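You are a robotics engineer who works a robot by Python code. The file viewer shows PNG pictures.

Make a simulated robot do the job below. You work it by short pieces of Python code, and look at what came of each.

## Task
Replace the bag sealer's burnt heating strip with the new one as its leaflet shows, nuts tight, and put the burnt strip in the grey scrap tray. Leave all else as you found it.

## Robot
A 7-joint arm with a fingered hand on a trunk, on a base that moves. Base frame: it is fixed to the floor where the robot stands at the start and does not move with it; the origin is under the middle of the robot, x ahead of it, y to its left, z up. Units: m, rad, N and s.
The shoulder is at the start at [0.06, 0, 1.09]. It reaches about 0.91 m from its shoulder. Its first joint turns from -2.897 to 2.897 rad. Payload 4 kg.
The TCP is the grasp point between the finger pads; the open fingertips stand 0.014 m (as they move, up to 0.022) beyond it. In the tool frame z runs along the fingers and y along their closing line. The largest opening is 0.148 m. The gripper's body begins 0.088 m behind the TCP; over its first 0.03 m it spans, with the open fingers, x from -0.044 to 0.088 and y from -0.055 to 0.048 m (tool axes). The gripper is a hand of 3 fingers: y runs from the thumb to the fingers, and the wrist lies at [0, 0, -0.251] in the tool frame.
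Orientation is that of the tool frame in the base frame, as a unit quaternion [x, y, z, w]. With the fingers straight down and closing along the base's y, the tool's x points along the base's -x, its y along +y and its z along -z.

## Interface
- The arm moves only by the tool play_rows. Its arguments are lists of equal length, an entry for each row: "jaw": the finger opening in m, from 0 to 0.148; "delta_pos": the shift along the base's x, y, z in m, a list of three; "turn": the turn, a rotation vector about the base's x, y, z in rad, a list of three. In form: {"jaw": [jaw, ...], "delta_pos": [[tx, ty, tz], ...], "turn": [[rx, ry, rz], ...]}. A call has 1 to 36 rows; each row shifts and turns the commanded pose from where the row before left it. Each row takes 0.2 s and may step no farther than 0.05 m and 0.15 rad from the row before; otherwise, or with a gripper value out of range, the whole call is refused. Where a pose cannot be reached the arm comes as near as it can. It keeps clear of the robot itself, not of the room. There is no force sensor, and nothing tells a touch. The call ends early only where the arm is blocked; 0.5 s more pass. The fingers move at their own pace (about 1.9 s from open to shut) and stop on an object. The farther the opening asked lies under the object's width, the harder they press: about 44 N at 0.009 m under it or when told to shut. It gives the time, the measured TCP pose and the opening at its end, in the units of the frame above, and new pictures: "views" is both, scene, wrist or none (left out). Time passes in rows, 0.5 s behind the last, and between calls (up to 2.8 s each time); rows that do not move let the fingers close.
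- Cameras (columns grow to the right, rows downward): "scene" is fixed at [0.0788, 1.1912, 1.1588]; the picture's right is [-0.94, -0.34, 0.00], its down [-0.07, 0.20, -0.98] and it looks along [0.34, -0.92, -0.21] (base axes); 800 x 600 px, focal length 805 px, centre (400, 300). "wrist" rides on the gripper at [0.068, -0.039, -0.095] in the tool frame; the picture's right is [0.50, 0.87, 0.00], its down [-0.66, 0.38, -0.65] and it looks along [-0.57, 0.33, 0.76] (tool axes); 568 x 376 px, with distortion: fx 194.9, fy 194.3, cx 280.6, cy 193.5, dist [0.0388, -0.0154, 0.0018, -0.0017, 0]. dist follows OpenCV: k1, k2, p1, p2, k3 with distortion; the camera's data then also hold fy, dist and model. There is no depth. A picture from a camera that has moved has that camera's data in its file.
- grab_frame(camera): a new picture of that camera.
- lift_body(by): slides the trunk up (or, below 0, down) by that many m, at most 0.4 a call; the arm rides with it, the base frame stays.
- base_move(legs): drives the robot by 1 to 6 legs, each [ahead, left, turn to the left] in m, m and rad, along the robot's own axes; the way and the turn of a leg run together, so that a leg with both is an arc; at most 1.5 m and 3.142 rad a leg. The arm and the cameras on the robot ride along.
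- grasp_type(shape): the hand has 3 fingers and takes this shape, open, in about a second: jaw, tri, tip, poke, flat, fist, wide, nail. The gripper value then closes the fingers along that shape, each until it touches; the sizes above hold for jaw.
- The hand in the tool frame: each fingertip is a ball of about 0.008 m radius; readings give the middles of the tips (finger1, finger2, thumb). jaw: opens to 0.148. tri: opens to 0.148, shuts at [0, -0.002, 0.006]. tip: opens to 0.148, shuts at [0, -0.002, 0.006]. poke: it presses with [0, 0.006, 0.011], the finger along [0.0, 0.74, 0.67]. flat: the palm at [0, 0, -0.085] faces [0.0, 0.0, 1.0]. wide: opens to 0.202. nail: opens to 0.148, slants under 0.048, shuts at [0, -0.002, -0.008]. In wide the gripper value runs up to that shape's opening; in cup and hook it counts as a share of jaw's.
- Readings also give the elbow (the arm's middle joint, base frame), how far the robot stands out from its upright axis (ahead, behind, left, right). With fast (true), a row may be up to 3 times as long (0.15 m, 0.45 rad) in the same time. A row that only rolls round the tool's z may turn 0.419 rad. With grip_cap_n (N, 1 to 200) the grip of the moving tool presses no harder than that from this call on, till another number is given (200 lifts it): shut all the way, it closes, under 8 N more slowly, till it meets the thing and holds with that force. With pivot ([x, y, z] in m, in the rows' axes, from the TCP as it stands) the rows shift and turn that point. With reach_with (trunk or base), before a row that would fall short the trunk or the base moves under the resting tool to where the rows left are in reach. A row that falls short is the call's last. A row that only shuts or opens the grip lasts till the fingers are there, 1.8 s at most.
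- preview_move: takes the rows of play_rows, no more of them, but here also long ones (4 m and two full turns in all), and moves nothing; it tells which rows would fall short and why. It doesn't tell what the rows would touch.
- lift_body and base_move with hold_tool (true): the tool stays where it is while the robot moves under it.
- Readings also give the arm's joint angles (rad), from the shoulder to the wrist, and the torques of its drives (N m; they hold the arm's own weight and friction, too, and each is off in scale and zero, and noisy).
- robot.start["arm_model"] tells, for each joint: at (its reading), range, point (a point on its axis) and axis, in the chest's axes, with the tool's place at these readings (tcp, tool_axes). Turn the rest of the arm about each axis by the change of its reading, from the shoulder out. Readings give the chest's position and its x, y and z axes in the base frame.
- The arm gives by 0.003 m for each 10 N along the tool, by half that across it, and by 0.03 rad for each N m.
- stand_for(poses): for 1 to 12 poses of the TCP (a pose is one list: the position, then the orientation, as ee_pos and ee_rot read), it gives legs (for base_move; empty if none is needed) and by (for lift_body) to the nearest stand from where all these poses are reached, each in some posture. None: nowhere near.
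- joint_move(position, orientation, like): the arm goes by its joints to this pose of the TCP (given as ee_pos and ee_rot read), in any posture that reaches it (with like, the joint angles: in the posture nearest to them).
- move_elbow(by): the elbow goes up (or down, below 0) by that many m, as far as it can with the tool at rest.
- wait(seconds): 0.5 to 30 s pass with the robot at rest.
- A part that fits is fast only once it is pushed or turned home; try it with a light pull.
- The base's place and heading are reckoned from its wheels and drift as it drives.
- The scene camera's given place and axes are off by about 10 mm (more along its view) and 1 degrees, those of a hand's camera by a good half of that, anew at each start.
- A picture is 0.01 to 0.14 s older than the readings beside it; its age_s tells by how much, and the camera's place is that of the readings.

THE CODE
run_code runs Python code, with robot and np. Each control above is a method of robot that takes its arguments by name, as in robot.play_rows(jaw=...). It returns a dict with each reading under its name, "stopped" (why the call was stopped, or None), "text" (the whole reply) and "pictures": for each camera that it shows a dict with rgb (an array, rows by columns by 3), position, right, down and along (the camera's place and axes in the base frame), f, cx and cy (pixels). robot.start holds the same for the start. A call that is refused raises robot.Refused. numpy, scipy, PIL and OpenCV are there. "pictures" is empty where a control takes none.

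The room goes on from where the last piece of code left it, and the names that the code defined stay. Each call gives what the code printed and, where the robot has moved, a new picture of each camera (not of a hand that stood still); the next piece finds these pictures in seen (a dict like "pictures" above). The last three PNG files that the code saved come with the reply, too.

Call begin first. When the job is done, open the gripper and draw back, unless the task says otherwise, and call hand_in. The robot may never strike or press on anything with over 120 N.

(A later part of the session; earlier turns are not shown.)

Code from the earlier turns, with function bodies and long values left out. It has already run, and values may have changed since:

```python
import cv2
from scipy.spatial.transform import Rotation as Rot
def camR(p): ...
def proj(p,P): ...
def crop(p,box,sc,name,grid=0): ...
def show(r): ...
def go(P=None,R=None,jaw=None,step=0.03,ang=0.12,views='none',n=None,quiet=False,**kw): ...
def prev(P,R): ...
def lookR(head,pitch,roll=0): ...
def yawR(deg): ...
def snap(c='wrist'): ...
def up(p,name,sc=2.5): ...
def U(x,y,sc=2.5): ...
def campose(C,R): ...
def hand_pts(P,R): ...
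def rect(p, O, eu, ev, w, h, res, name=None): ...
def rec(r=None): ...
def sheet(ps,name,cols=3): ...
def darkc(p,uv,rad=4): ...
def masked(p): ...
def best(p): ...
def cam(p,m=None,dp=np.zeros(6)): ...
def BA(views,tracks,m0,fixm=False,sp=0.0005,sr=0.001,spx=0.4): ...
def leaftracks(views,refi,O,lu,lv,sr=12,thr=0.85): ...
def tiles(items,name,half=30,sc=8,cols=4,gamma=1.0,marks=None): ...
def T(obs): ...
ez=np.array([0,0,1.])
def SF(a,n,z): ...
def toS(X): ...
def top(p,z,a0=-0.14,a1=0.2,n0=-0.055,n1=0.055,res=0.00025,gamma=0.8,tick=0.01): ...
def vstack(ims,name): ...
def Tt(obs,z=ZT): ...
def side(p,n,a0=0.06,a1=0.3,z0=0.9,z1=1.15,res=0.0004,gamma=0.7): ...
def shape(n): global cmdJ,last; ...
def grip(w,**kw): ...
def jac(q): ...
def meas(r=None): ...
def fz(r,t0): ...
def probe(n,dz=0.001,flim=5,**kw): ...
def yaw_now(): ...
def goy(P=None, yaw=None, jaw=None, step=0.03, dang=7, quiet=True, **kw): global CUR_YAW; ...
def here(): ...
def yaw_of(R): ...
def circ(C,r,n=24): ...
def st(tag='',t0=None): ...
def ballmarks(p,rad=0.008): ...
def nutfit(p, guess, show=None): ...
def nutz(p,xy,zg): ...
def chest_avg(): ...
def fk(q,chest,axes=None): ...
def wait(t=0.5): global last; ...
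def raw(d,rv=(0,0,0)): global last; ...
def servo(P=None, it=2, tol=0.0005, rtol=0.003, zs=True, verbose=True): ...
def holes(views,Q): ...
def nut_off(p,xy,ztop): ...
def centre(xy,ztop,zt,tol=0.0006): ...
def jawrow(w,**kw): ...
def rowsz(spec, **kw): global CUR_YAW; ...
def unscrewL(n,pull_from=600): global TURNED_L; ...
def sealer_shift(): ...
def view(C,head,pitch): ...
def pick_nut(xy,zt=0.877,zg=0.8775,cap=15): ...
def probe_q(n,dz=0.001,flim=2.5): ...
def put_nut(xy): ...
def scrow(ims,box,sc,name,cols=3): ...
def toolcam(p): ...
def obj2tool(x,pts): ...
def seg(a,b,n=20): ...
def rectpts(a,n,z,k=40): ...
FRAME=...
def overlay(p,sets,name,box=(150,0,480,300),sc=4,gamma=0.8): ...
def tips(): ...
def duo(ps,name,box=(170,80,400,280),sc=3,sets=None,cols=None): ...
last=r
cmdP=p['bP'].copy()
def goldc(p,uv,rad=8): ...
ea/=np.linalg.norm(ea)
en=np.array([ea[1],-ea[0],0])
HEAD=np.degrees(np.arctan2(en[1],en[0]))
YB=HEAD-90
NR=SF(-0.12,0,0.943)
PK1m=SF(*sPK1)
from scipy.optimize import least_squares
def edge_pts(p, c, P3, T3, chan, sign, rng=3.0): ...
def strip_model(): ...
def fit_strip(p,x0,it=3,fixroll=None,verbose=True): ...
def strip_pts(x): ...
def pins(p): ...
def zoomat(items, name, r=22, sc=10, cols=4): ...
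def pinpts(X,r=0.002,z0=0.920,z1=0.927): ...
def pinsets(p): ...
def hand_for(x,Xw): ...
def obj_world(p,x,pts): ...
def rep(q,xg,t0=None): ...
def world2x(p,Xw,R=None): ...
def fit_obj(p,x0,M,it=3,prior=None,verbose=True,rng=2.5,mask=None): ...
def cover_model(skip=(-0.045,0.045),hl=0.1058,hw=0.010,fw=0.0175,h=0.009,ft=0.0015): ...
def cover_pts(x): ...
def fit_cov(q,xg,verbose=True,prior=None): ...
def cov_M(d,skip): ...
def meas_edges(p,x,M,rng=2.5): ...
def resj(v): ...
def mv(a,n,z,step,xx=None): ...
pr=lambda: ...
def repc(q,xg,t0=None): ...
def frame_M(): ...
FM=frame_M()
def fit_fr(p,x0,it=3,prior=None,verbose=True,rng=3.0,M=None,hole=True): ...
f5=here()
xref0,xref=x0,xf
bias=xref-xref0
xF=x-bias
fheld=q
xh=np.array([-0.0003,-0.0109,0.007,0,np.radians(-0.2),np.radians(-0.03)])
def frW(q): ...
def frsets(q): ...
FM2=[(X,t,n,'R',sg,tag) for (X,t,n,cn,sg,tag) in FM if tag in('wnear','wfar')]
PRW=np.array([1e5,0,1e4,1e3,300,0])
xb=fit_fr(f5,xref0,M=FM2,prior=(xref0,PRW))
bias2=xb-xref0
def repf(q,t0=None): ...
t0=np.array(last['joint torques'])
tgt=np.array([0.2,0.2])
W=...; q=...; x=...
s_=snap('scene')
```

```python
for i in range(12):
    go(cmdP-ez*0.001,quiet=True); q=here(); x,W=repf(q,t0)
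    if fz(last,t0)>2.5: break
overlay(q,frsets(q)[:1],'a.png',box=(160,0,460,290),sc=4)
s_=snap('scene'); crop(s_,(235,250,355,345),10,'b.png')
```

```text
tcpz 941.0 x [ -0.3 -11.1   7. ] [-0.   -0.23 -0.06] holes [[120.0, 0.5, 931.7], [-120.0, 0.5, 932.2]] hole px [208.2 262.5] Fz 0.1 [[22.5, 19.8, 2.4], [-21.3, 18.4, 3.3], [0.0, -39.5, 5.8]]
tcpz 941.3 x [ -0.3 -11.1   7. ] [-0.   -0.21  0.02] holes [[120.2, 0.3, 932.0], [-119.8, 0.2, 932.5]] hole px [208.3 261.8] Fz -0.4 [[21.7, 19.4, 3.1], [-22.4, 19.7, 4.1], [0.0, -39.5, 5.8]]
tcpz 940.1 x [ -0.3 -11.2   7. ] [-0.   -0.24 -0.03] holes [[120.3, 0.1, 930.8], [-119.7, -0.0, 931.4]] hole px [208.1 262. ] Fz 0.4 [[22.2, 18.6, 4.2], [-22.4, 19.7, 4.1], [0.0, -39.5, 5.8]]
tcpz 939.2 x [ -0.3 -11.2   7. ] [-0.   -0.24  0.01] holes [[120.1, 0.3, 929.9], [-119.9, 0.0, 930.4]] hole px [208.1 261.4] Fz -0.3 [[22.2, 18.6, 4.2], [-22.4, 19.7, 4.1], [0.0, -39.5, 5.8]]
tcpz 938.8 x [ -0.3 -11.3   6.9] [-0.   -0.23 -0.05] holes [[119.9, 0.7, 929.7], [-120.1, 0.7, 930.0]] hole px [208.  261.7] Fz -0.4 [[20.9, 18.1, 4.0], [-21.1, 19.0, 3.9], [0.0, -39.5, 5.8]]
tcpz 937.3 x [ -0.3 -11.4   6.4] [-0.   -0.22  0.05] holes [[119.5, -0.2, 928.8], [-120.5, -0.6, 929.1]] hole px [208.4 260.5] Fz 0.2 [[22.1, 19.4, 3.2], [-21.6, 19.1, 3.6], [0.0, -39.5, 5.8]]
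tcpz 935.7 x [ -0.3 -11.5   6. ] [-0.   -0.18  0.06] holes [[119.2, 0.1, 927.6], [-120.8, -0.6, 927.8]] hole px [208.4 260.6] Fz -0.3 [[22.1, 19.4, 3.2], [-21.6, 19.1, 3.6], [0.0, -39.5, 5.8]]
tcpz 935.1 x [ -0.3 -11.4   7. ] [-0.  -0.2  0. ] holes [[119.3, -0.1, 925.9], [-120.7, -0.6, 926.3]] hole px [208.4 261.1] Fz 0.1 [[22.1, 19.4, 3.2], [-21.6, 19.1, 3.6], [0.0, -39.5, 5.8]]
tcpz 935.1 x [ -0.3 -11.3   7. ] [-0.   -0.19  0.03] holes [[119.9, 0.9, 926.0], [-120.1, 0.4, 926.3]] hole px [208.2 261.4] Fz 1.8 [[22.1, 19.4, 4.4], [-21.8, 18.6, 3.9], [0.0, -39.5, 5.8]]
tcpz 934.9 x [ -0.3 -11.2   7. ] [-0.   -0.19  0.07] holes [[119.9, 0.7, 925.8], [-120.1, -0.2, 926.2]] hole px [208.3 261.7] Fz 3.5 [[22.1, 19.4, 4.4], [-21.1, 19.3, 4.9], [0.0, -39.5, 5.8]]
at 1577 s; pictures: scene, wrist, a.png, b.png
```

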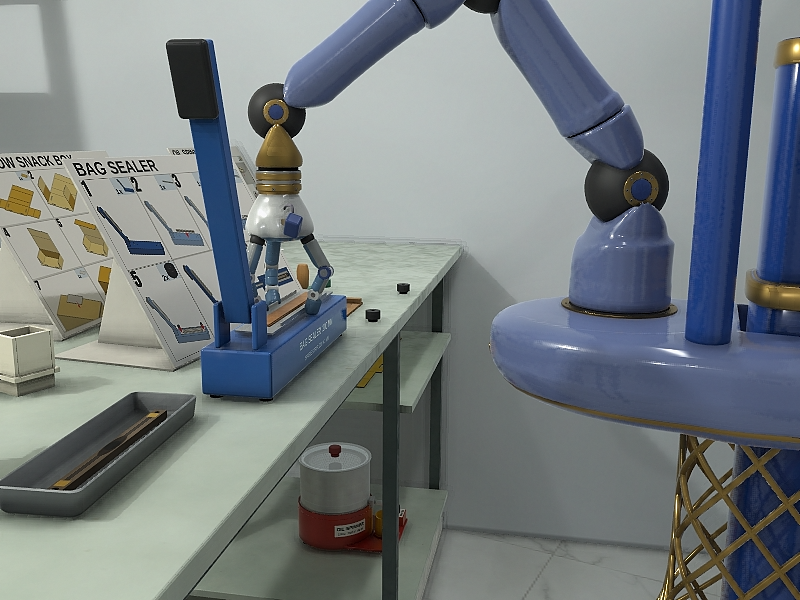

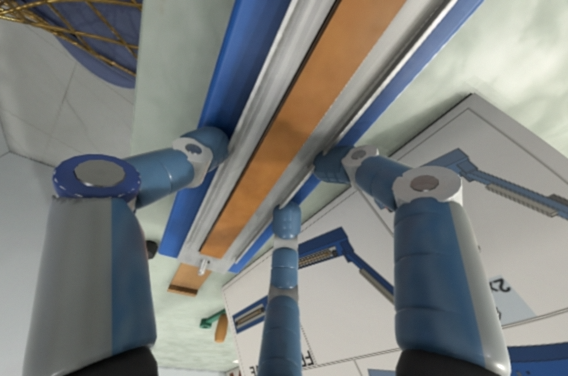

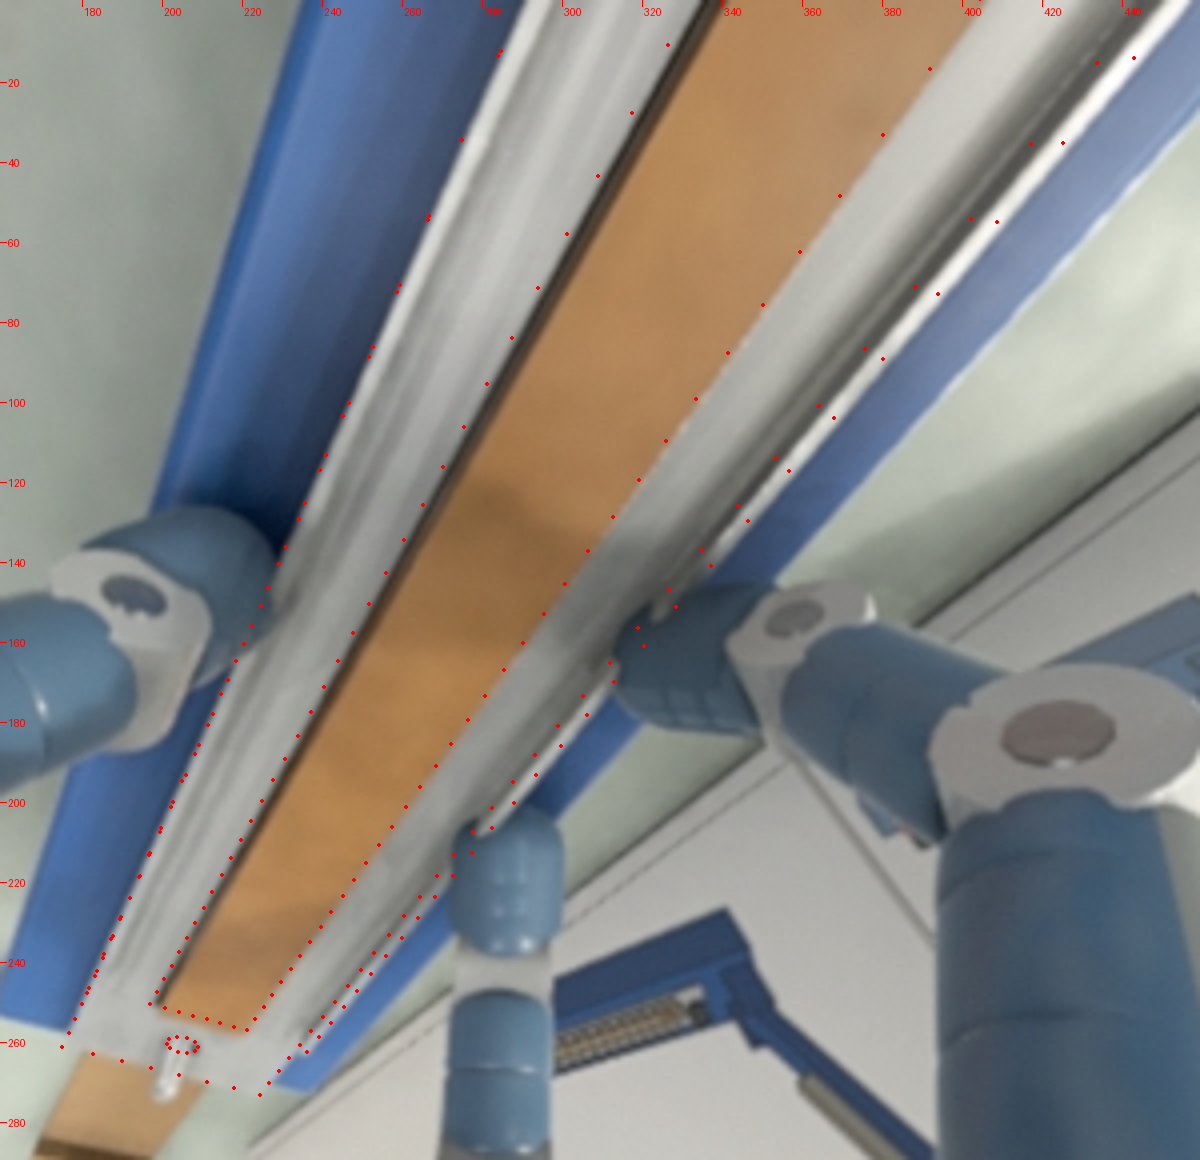

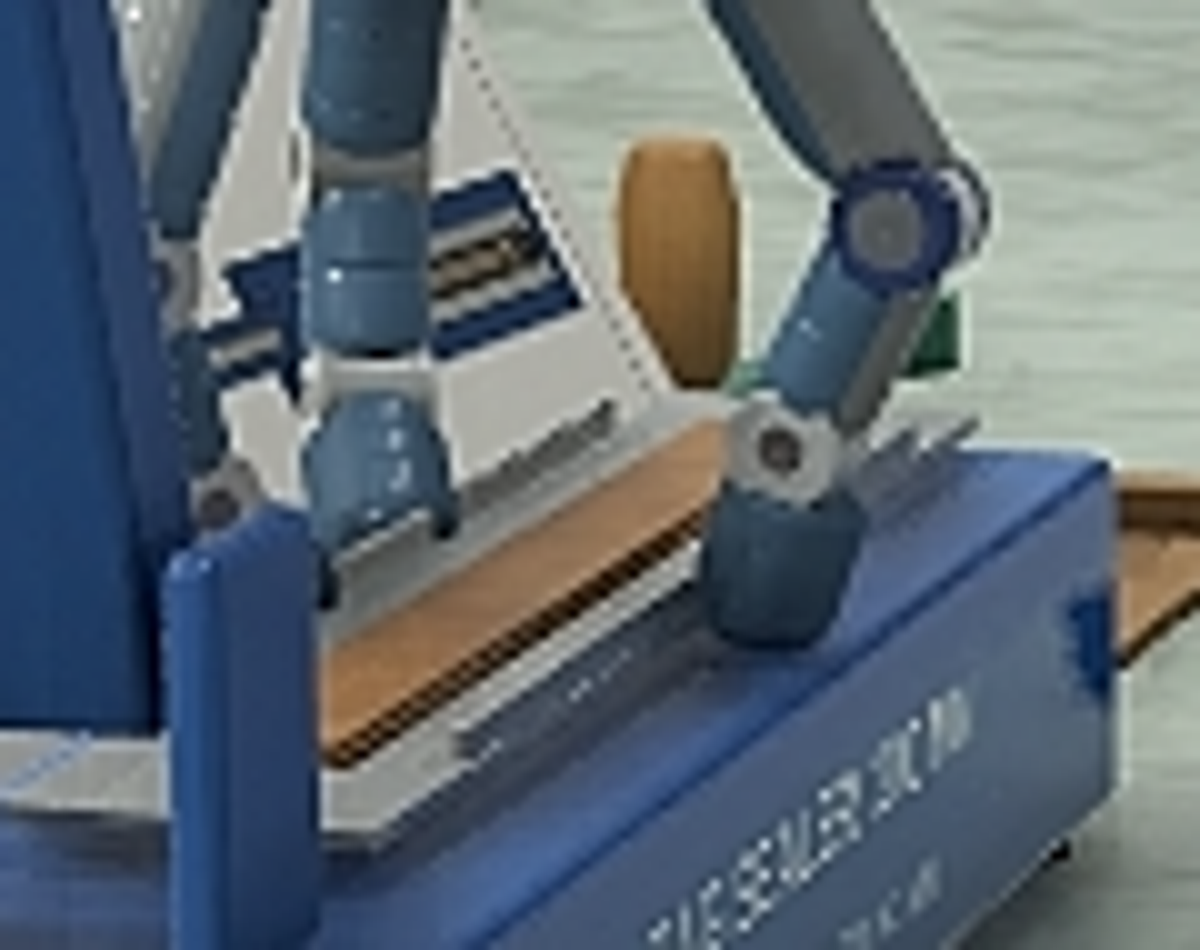

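```python
go(cmdP+ez*0.002,quiet=True); grip(0.062); grip(0.078)
go(cmdP+ez*0.015,step=0.005,quiet=True)
go(SF(0.05,0.008,0.97),yawR(YB),step=0.012,ang=0.04,quiet=True); CUR_YAW=YB; g1=servo(it=1)
goy(SF(-0.06,0.008,0.965),step=0.02); g2=servo(it=1)
vstack([top(q,0.924,-0.145,0.145,-0.035,0.035,res=0.00016,gamma=1.1) for q in (g1,g2)],'a.png')
goy(SF(-0.25,-0.05,0.99),step=0.03)
s_=snap('scene'); crop(s_,(235,250,355,345),10,'b.png'); print(sealer_shift())
```

```text
grip 0.062 -> 0.0608 [[0.0242, 0.0197, 0.0035], [-0.0242, 0.02, 0.004], [0.0004, -0.0426, 0.0058]]
grip 0.078 -> 0.078 [[0.0399, 0.024, 0.0063], [-0.0399, 0.0234, 0.0056], [-0.0004, -0.0484, 0.0061]]
servo res mm [ 0.8 -0.6  0.1] rot [ 0.0021 -0.0031 -0.0033]
servo res mm [-0.3 -1.3 -0.3] rot [-0.0008  0.0058  0.0066]
[(0.03, 0.0, 1.0), (0.1, -0.07, 1.0), (-0.0, -0.03, 0.9)]
at 1589 s; pictures: scene, wrist, a.png, b.png
```

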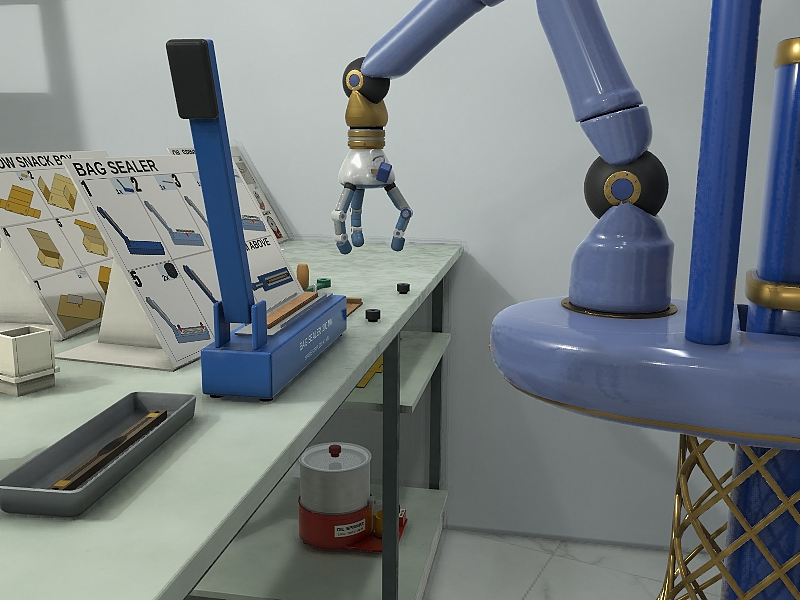

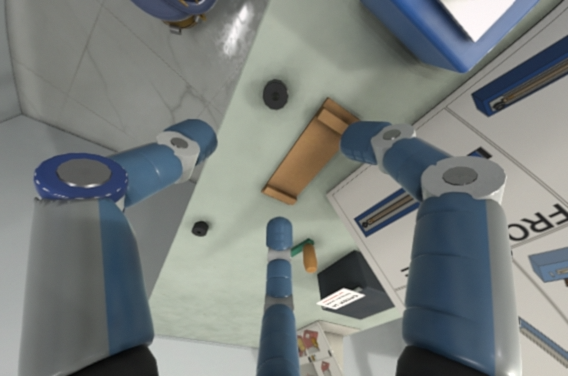

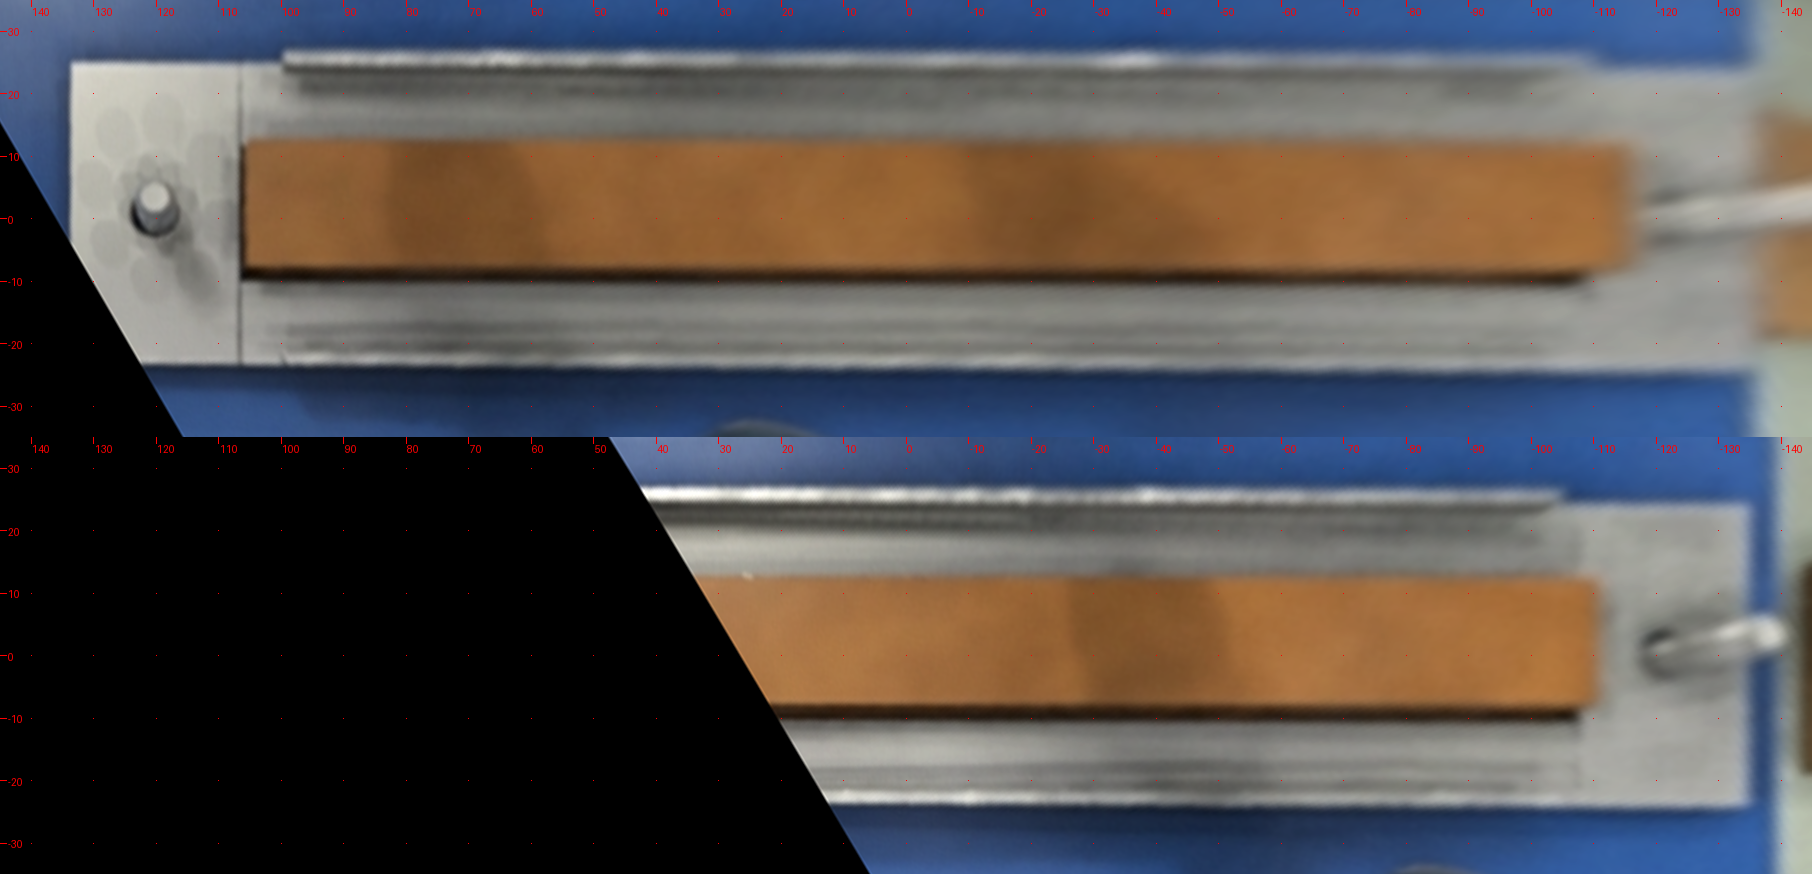

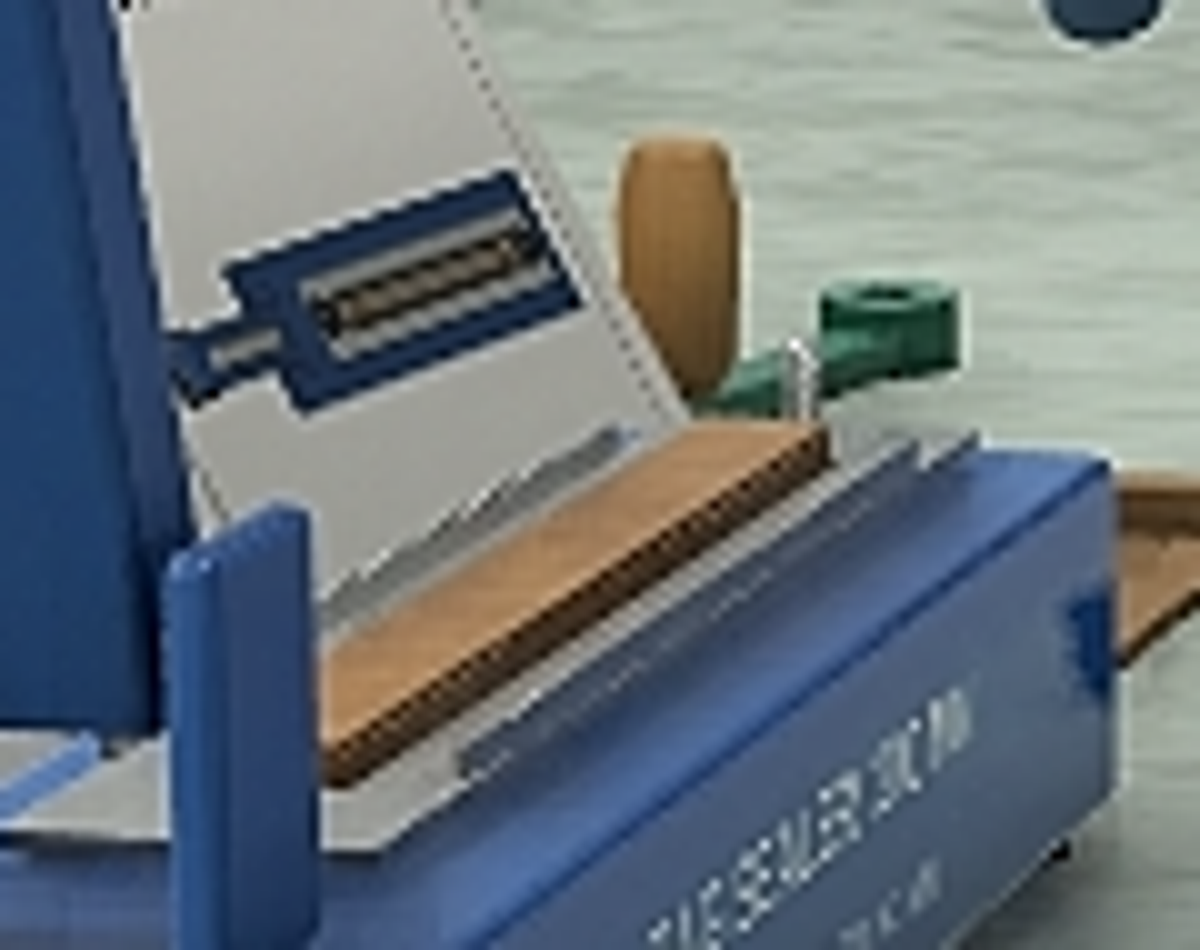

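```python
st0=robot.start['pictures']['scene']
scrow([st0,s_],(235,280,355,345),8,'b.png',cols=2)
goy(SF(-0.236,-0.063,0.94),jaw=0.04,step=0.02); q=servo(it=1)
o,X1=nut_off(q,PK1m,0.877); print(np.round(toS(X1)*1e3,1),np.round(o*1e3,1), np.round(toS(PK1m)*1e3,1))
zoomat([(q,proj(cam(q),X1)[0],[(cam(q),np.vstack([circ(X1,0.012),X1]),'red')])],'a.png',r=30,sc=12)
```

```text
servo res mm [-0.2  1.5 -0.7] rot [ 0.0018 -0.0019 -0.0015]
[-233.5  -62.7  877. ] [-0.  1.] [-234.2  -63.2  877. ]
at 1592 s; pictures: scene, wrist, b.png, a.png
```

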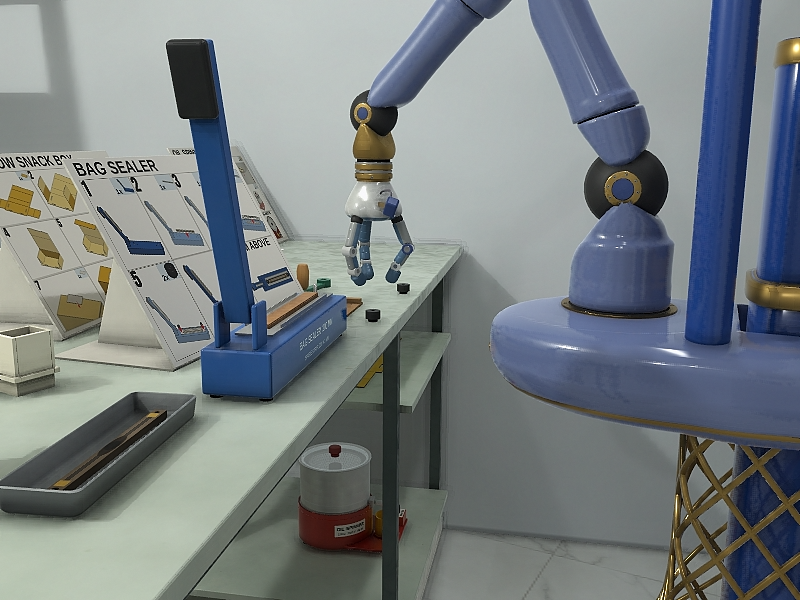

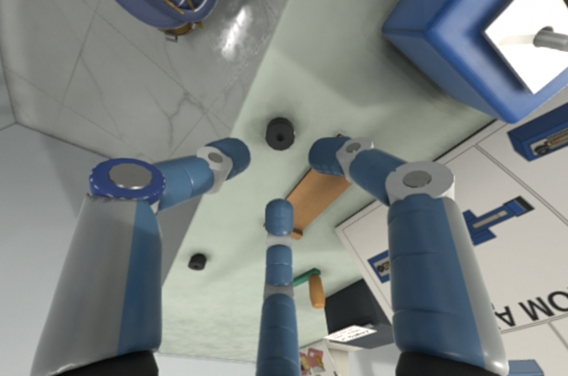

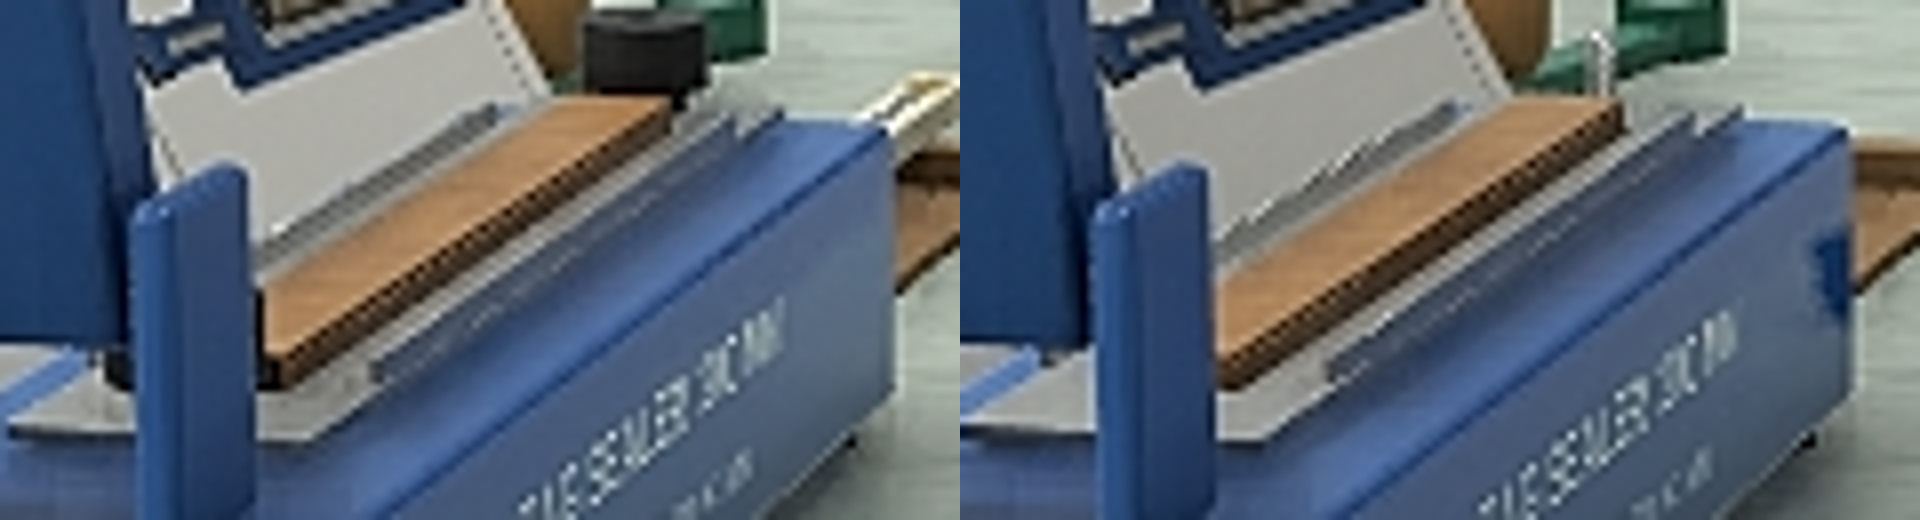

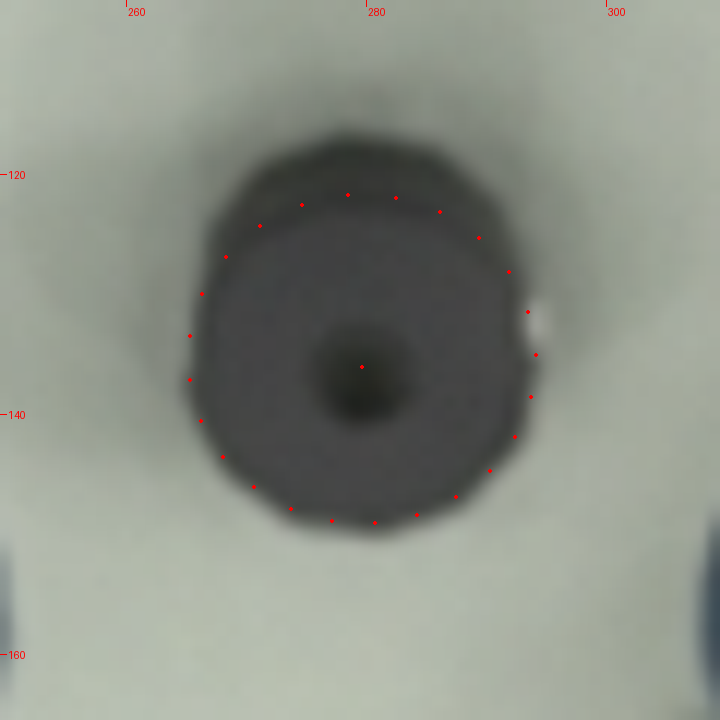

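```python
pn=pick_nut(X1,cap=20); st()
def nut_in_hand(p,zt=0.0005):
    c=toolcam(p); g=cv2.GaussianBlur(p['rgb'].astype('f4').mean(2),(0,0),0.6)
    u,v=proj(c,[0,0,zt])[0]; u0,v0=int(round(u)),int(round(v))
    w=g[v0-9:v0+10,u0-9:u0+10]; return u,v
u,v=nut_in_hand(pn)
zoomat([(pn,(u,v),[(toolcam(pn),np.vstack([circ([0,0,0.0005],0.012),circ([0,0,0.0005],0.0035,12),[[0,0,0.0005]]]),'red')])],'a.png',r=35,sc=12)
s_=snap('scene'); crop(s_,(335,260,415,330),12,'b.png')
```

```text
nut at [0.5725 0.0101 0.877 ] off [ 0.6 -1.2]
off [ 0.9 -0.1]
grip 0.0 -> 0.0221 [[0.0147, 0.0064, 0.005], [-0.015, 0.0082, 0.0054], [-0.0003, -0.0176, 0.0056]]
 yaw -79.4/-79.0 S [-236.7  -61.3  895.5] d [ 1. -1. -2.] w 0.0221 tau [-0.35, -13.06, -0.29, -4.39, 0.02, 0.08, 0.03]  tr [15.9, 17.1, 17.6] tz [5.1, 5.4, 5.6]
at 1602 s; pictures: scene, wrist, a.png, b.png
```

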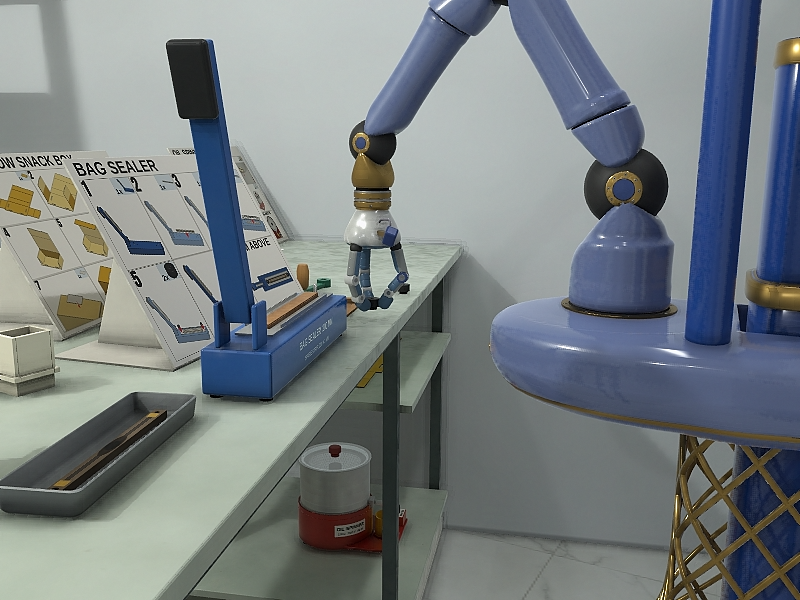

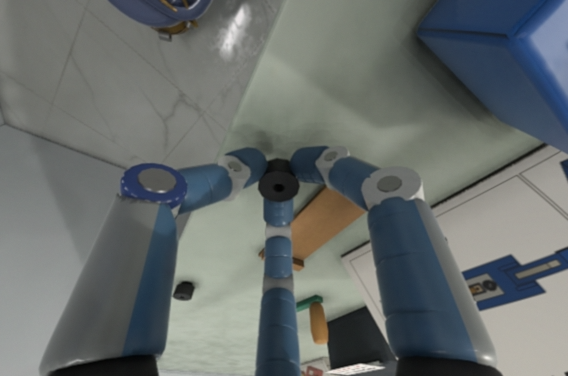

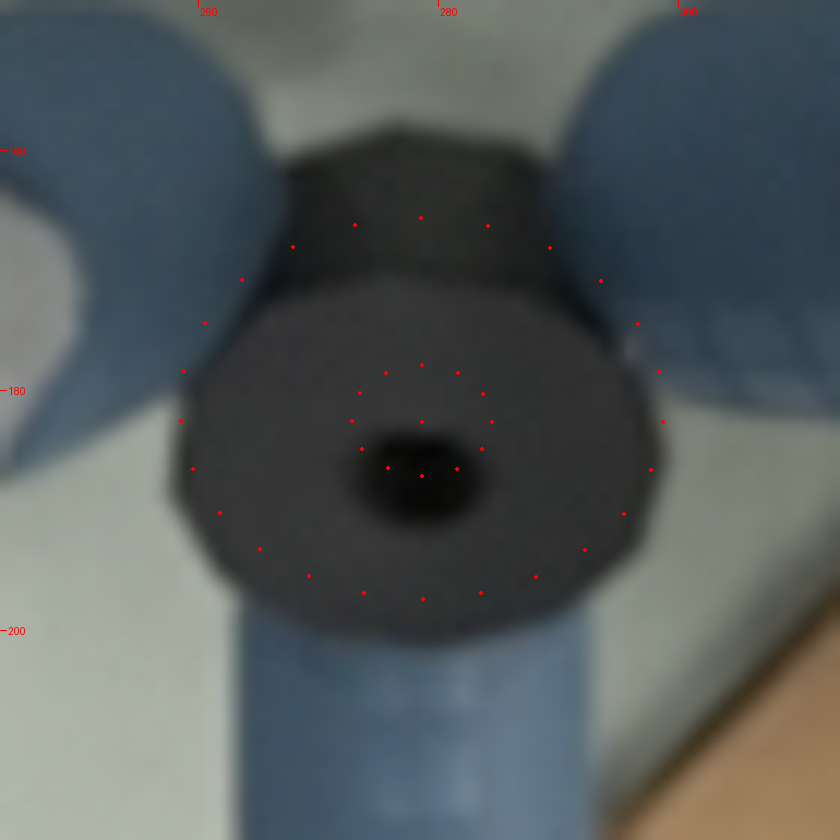

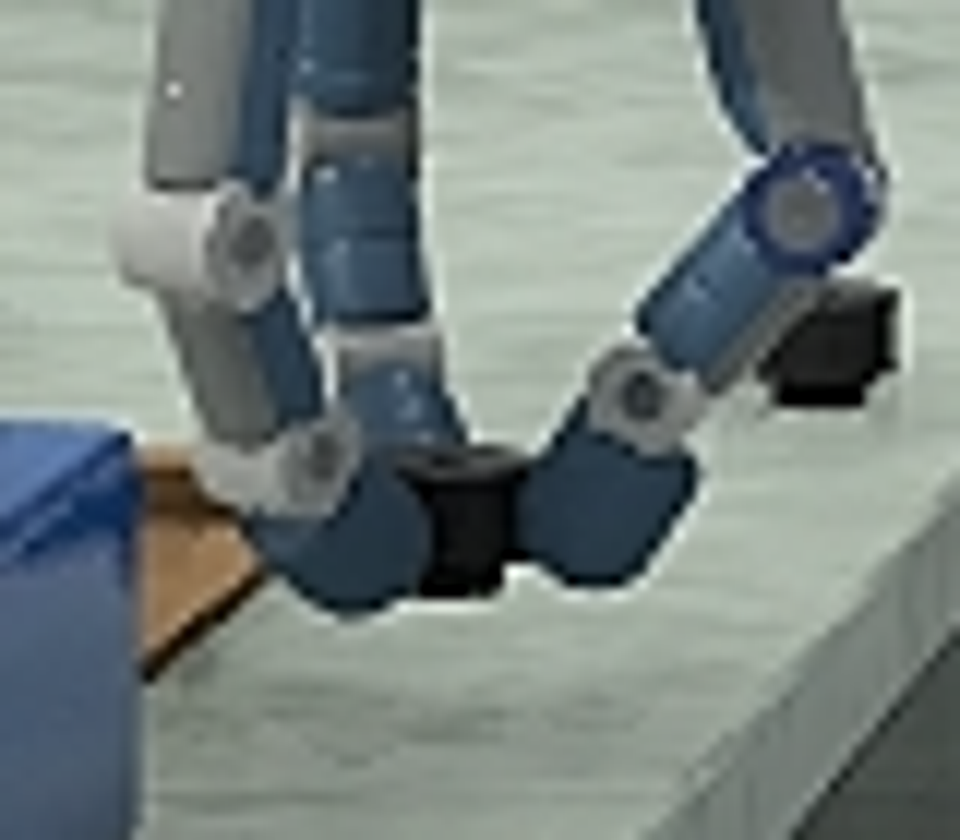

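```python
def nut_pts(y,ph,R=0.012,H=0.011):
    # y: x,y,z,rx,ry ; returns polygon vertices top and bottom in tool frame
    t=ph+np.arange(13)*np.pi/6; P=np.c_[R*np.cos(t),R*np.sin(t),0*t]; x=np.r_[y[:5],0]
    return obj2tool(x,P),obj2tool(x,P-[0,0,H])
def fit_nut(p,y0,ph0=None,R=0.012,H=0.011,fixtilt=False,free=(),verbose=True,held=True):
    c=toolcam(p); L=np.log(p['rgb'].astype('f4').mean(2)+20)*100; y=np.array(y0,float); best_=None
    camdir=np.arctan2(c['position'][1],c['position'][0])
    for ph in (np.radians([0,7.5,15,22.5]) if ph0 is None else [ph0]):
        v=np.r_[y0[:5],ph,R,H]
        for it in range(3):
            obs=[]; Rm=Rot.from_rotvec(np.r_[v[3:5],0]); x=np.r_[v[:5],0]
            for k in range(12):
                for f in (0.25,0.5,0.75):
                    ang=v[5]+(k+f)*np.pi/6; rel=np.degrees((ang-camdir+np.pi)%(2*np.pi)-np.pi)
                    a0,a1=v[5]+k*np.pi/6,v[5]+(k+1)*np.pi/6; A=np.array([np.cos(a0),np.sin(a0),0]);B=np.array([np.cos(a1),np.sin(a1),0])
                    X=(A*(1-f)+B*f)*v[6]; t=(B-A)/np.linalg.norm(B-A); n=(A+B)/np.linalg.norm(A+B)
                    cand=[]
                    if abs(rel)>85: cand.append((0,1,'far'))
                    if abs(rel)<45: cand.append((0,-1,'near'))
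                    if abs(rel)<(27 if held else 60): cand.append((1,1,'low'))
                    for lo,sg,tag in cand:
                        ch=L if tag!='far' else p['rgb'][...,2].astype('f4')
                        if tag=='low': ch=p['rgb'].astype('f4').mean(2)
                        if tag=='near': ch=L*2
                        o=edge_pts(p,c,[obj2tool(x,[X-[0,0,lo*v[7]]])[0]],[(Rm.apply(t),Rm.apply(n))],ch,sg,3.0 if it==0 else 2.0)[0]
                        if o: obs.append((k,f,lo,o[0],o[1],tag))
            K=np.array([o[0] for o in obs]);F=np.array([o[1] for o in obs]);LO=np.array([o[2] for o in obs]);U=np.array([o[3] for o in obs]);N=np.array([o[4] for o in obs])
            def res(w):
                a0=w[5]+K*np.pi/6;a1=a0+np.pi/6
                X=np.c_[w[6]*(np.cos(a0)*(1-F)+np.cos(a1)*F),w[6]*(np.sin(a0)*(1-F)+np.sin(a1)*F),-LO*w[7]]
                r=((proj(c,obj2tool(np.r_[w[:5],0],X))-U)*N).sum(1)
                pr=[0 if 'R' in free else (w[6]-R)*1e5,0 if 'H' in free else (w[7]-H)*1e5]
                if fixtilt: pr+=list((w[3:5]-y0[3:5])*1e3)
                if 'R' in free: pr.append((w[2]-y0[2])*1e5)
                return np.r_[r,pr]
            s=least_squares(res,v,loss='soft_l1',f_scale=0.3,x_scale=[.001]*3+[.03]*3+[.001]*2); v=s.x
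        if best_ is None or s.cost/len(obs)<best_[0]: best_=(s.cost/len(obs),v,res(v)[:len(obs)].std(),len(obs))
    v=best_[1]
    if verbose: print('nut top',np.round(v[:3]*1e3,2),'tilt',np.round(np.degrees(v[3:5]),1),'ph %.1f R %.2f H %.2f rms %.2f n %d'%(np.degrees(v[5])%30,v[6]*1e3,v[7]*1e3,best_[2],best_[3]),'bottom',np.round(obj2tool(np.r_[v[:5],0],[(0,0,-0.0175)])[0]*1e3,2))
    return v
y0=world2x(q,np.r_[X1[:2],0.8777]); vq=fit_nut(q,y0,fixtilt=True,free=('R','H'),held=False)
vq2=fit_nut(q,y0,R=vq[6],H=vq[7],held=False)
vn=fit_nut(pn,[0,0,-0.003,0,0],R=vq[6],H=vq[7]); vn2=fit_nut(pn,[0,0,-0.003,0,0],R=vq[6],H=vq[7],fixtilt=True)
def nsets(p,v):
    a,b=nut_pts(v,v[5],v[6],v[7]); return [(toolcam(p),a,'red'),(toolcam(p),b,'lime')]
zoomat([(pn,(279,182),nsets(pn,vn)),(q,(279,135),nsets(q,vq))],'a.png',r=30,sc=14)
```

```text
nut top [ 0.2   0.42 61.57] tilt [ 0.1 -0.1] ph 24.5 R 12.16 H 14.36 rms 0.14 n 40 bottom [ 0.18  0.39 79.07]
nut top [ 0.18  0.39 61.44] tilt [-0.2  0.6] ph 22.8 R 12.16 H 14.36 rms 0.13 n 40 bottom [ 0.36  0.44 78.94]
nut top [-1.82  0.7  -1.58] tilt [-0.7 -1.5] ph 28.4 R 12.16 H 14.36 rms 0.33 n 33 bottom [-2.28  0.92 15.91]
nut top [-1.66  0.69 -1.87] tilt [-0. -0.] ph 25.8 R 12.16 H 14.36 rms 0.38 n 34 bottom [-1.66  0.69 15.63]
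at 1602 s; pictures: a.png
```

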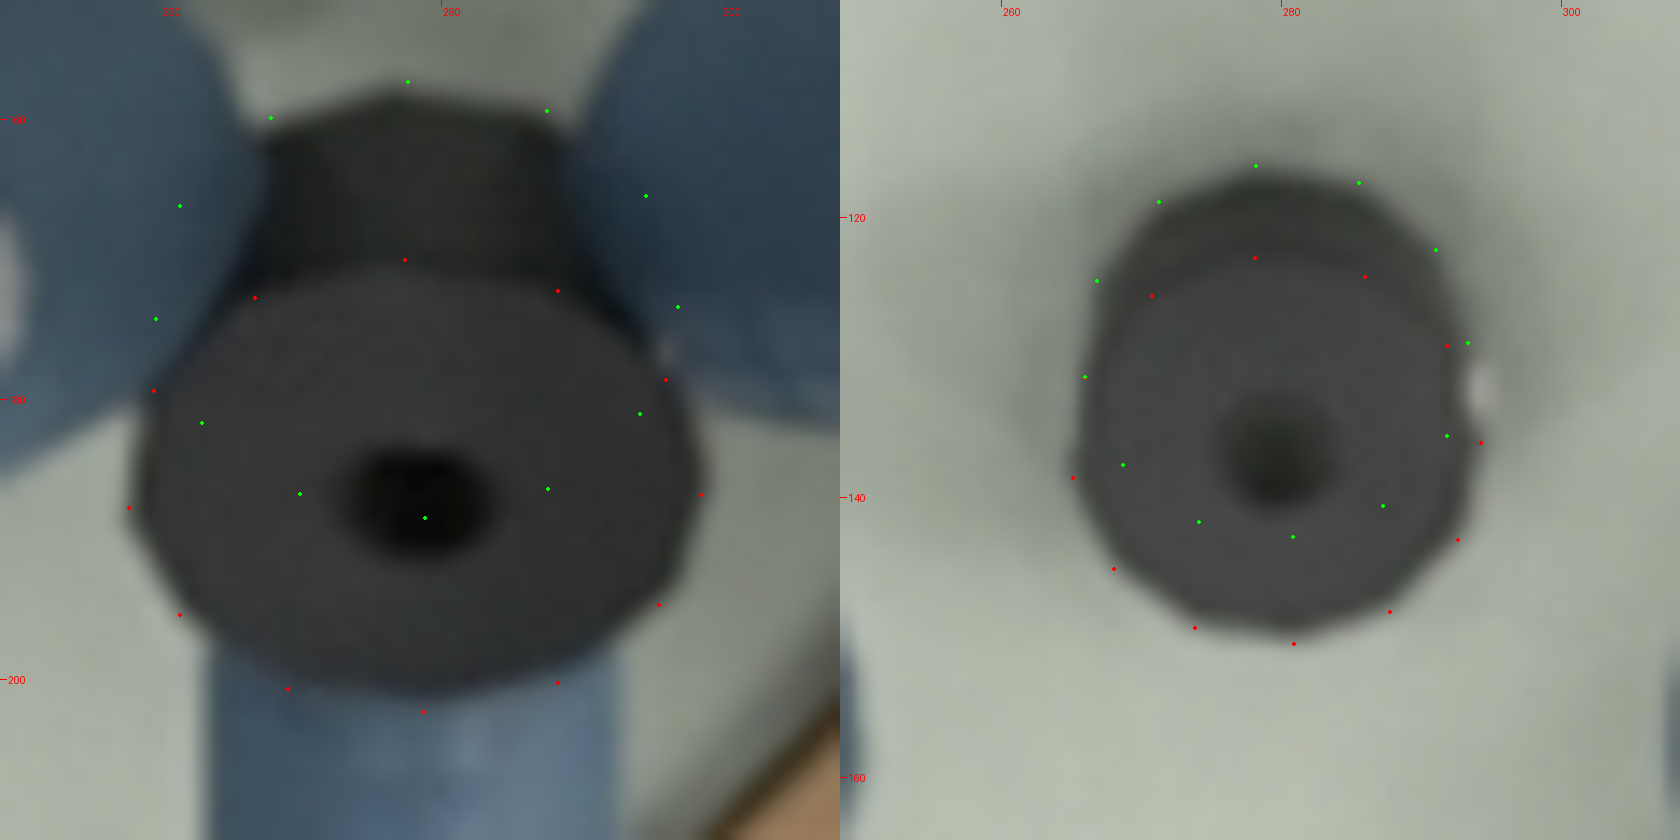

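```python
noff=np.array([-0.0010,0.0003,0])
def nutP(xy,z,yaw): return np.r_[xy[:2],z]-yawR(yaw).apply(noff)
goy([cmdP[0],cmdP[1],0.975],step=0.015)
YN=HEAD+30-0   # first guess; print finger directions relative to the sealer axis
for yw in (-80,-50,-20,10,40,50):
    print(yw,[round(float(np.degrees(np.arctan2(d@en,d@ea)))) for d in yawR(yw).apply([[.866,.5,0],[-.866,.5,0],[0,-1,0]])])
goy(nutP(NR,0.975,YN),yaw=YN,step=0.02); goy(nutP(NR,0.961,YN),step=0.005); q=servo(it=3)
vn=fit_nut(q,[0,0,-0.003,0,0],R=vq[6],H=vq[7]); print(tips())
zoomat([(q,(279,175),nsets(q,vn)+pinsets(q)[1:])],'a.png',r=35,sc=12)
s_=snap('scene'); crop(s_,(280,250,360,320),12,'b.png')
```

```text
-80 [31, 151, -89]
-50 [1, 121, -119]
-20 [-29, 91, -149]
10 [-59, 61, -179]
40 [-89, 31, 151]
50 [-99, 21, 141]
servo res mm [-0.6  0.5  0.7] rot [ 0.0018 -0.0007  0.0007]
nut top [-0.64  0.3  -3.66] tilt [ 0.2 -4.2] ph 27.6 R 12.16 H 14.36 rms 0.51 n 32 bottom [-1.91  0.26 13.8 ]
[[13.9, 7.8, 5.1], [-15.0, 8.2, 5.4], [-0.3, -17.6, 5.6]]
at 1612 s; pictures: scene, wrist, a.png, b.png
```

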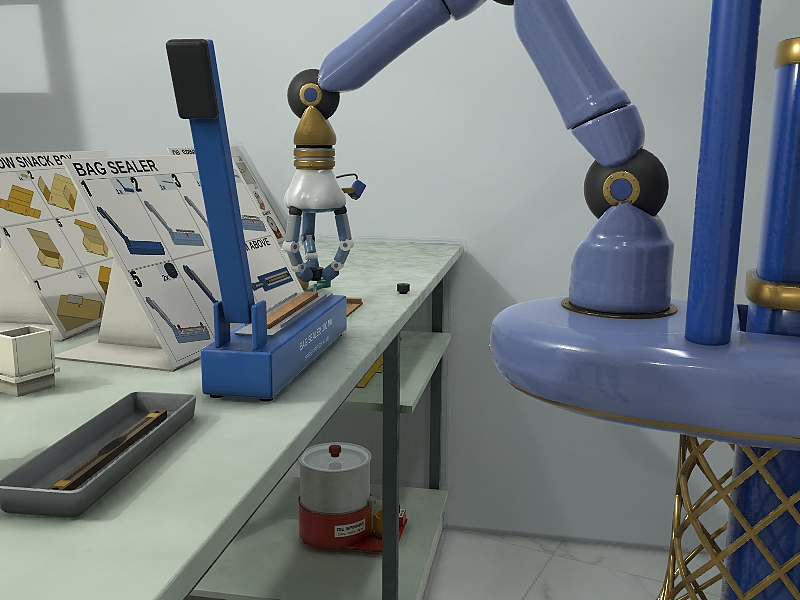

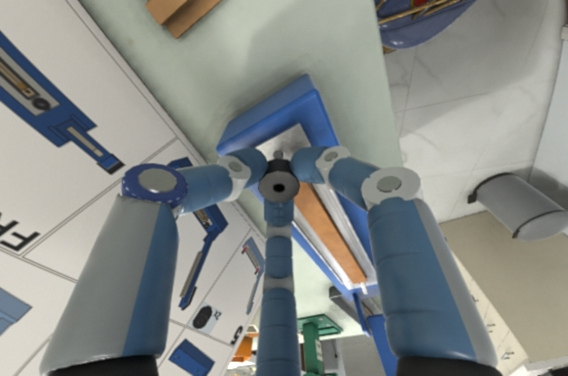

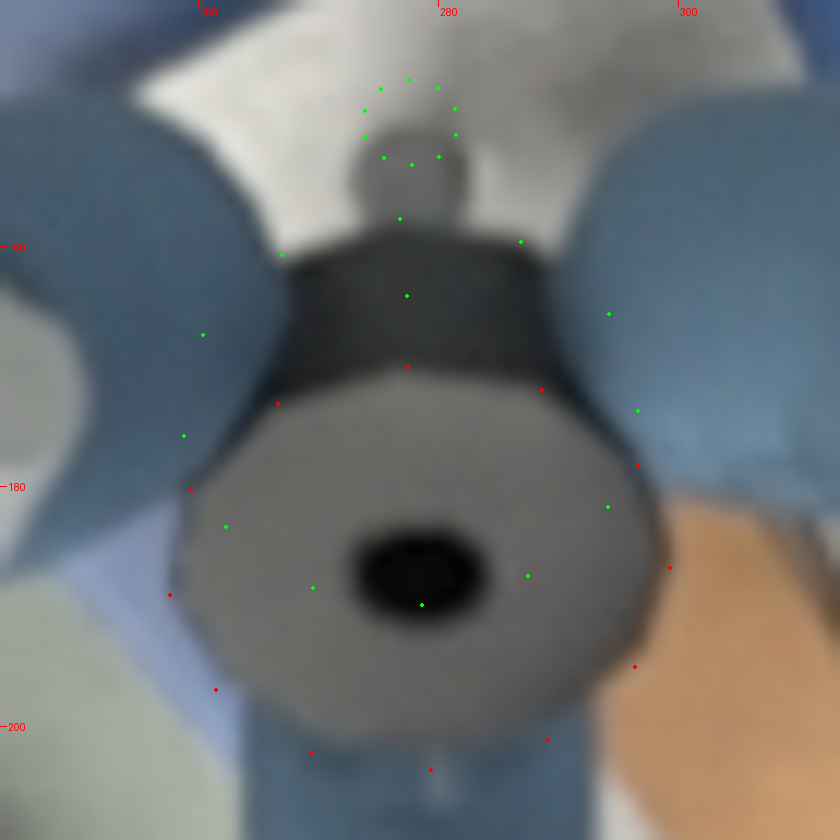

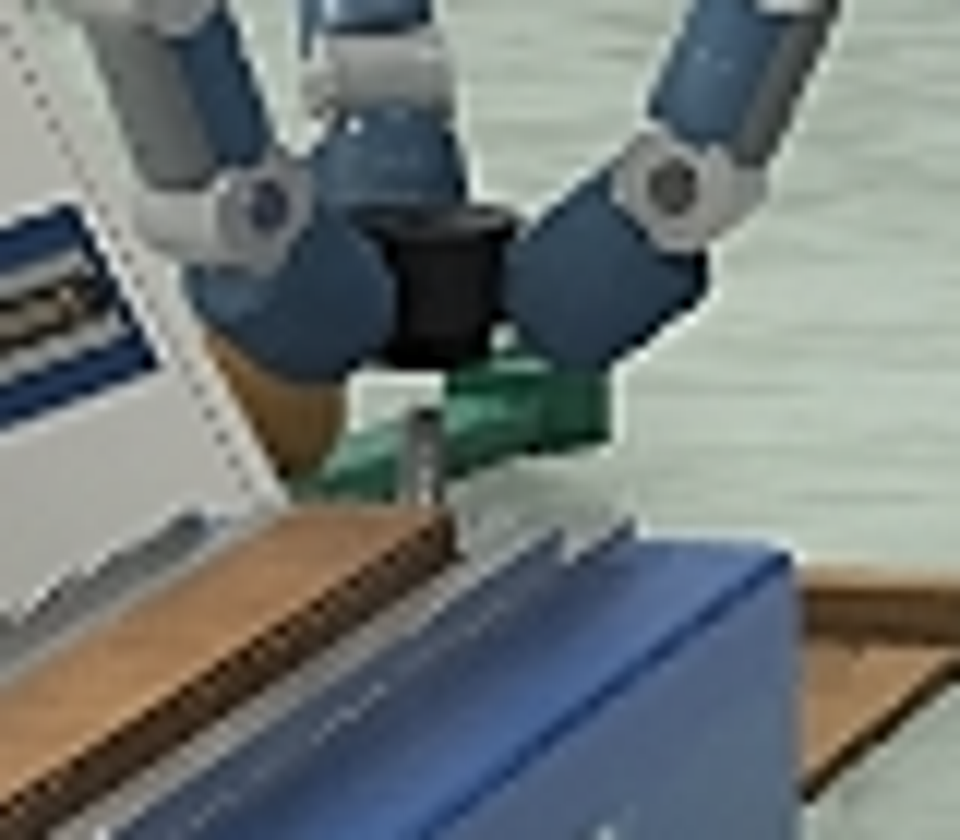

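```python
noff=np.array([-0.0001,0.0,0])
goy(nutP(NR,0.9575,YN),step=0.005); q=servo(it=3)
s_=snap('scene'); crop(s_,(298,262,336,300),24,'b.png',grid=2)
zoomat([(q,(279,175),pinsets(q)[1:])],'a.png',r=35,sc=12)
```

```text
servo res mm [-0.5 -0.5 -0.3] rot [0.0026 0.     0.0012]
at 1617 s; pictures: scene, wrist, b.png, a.png
```

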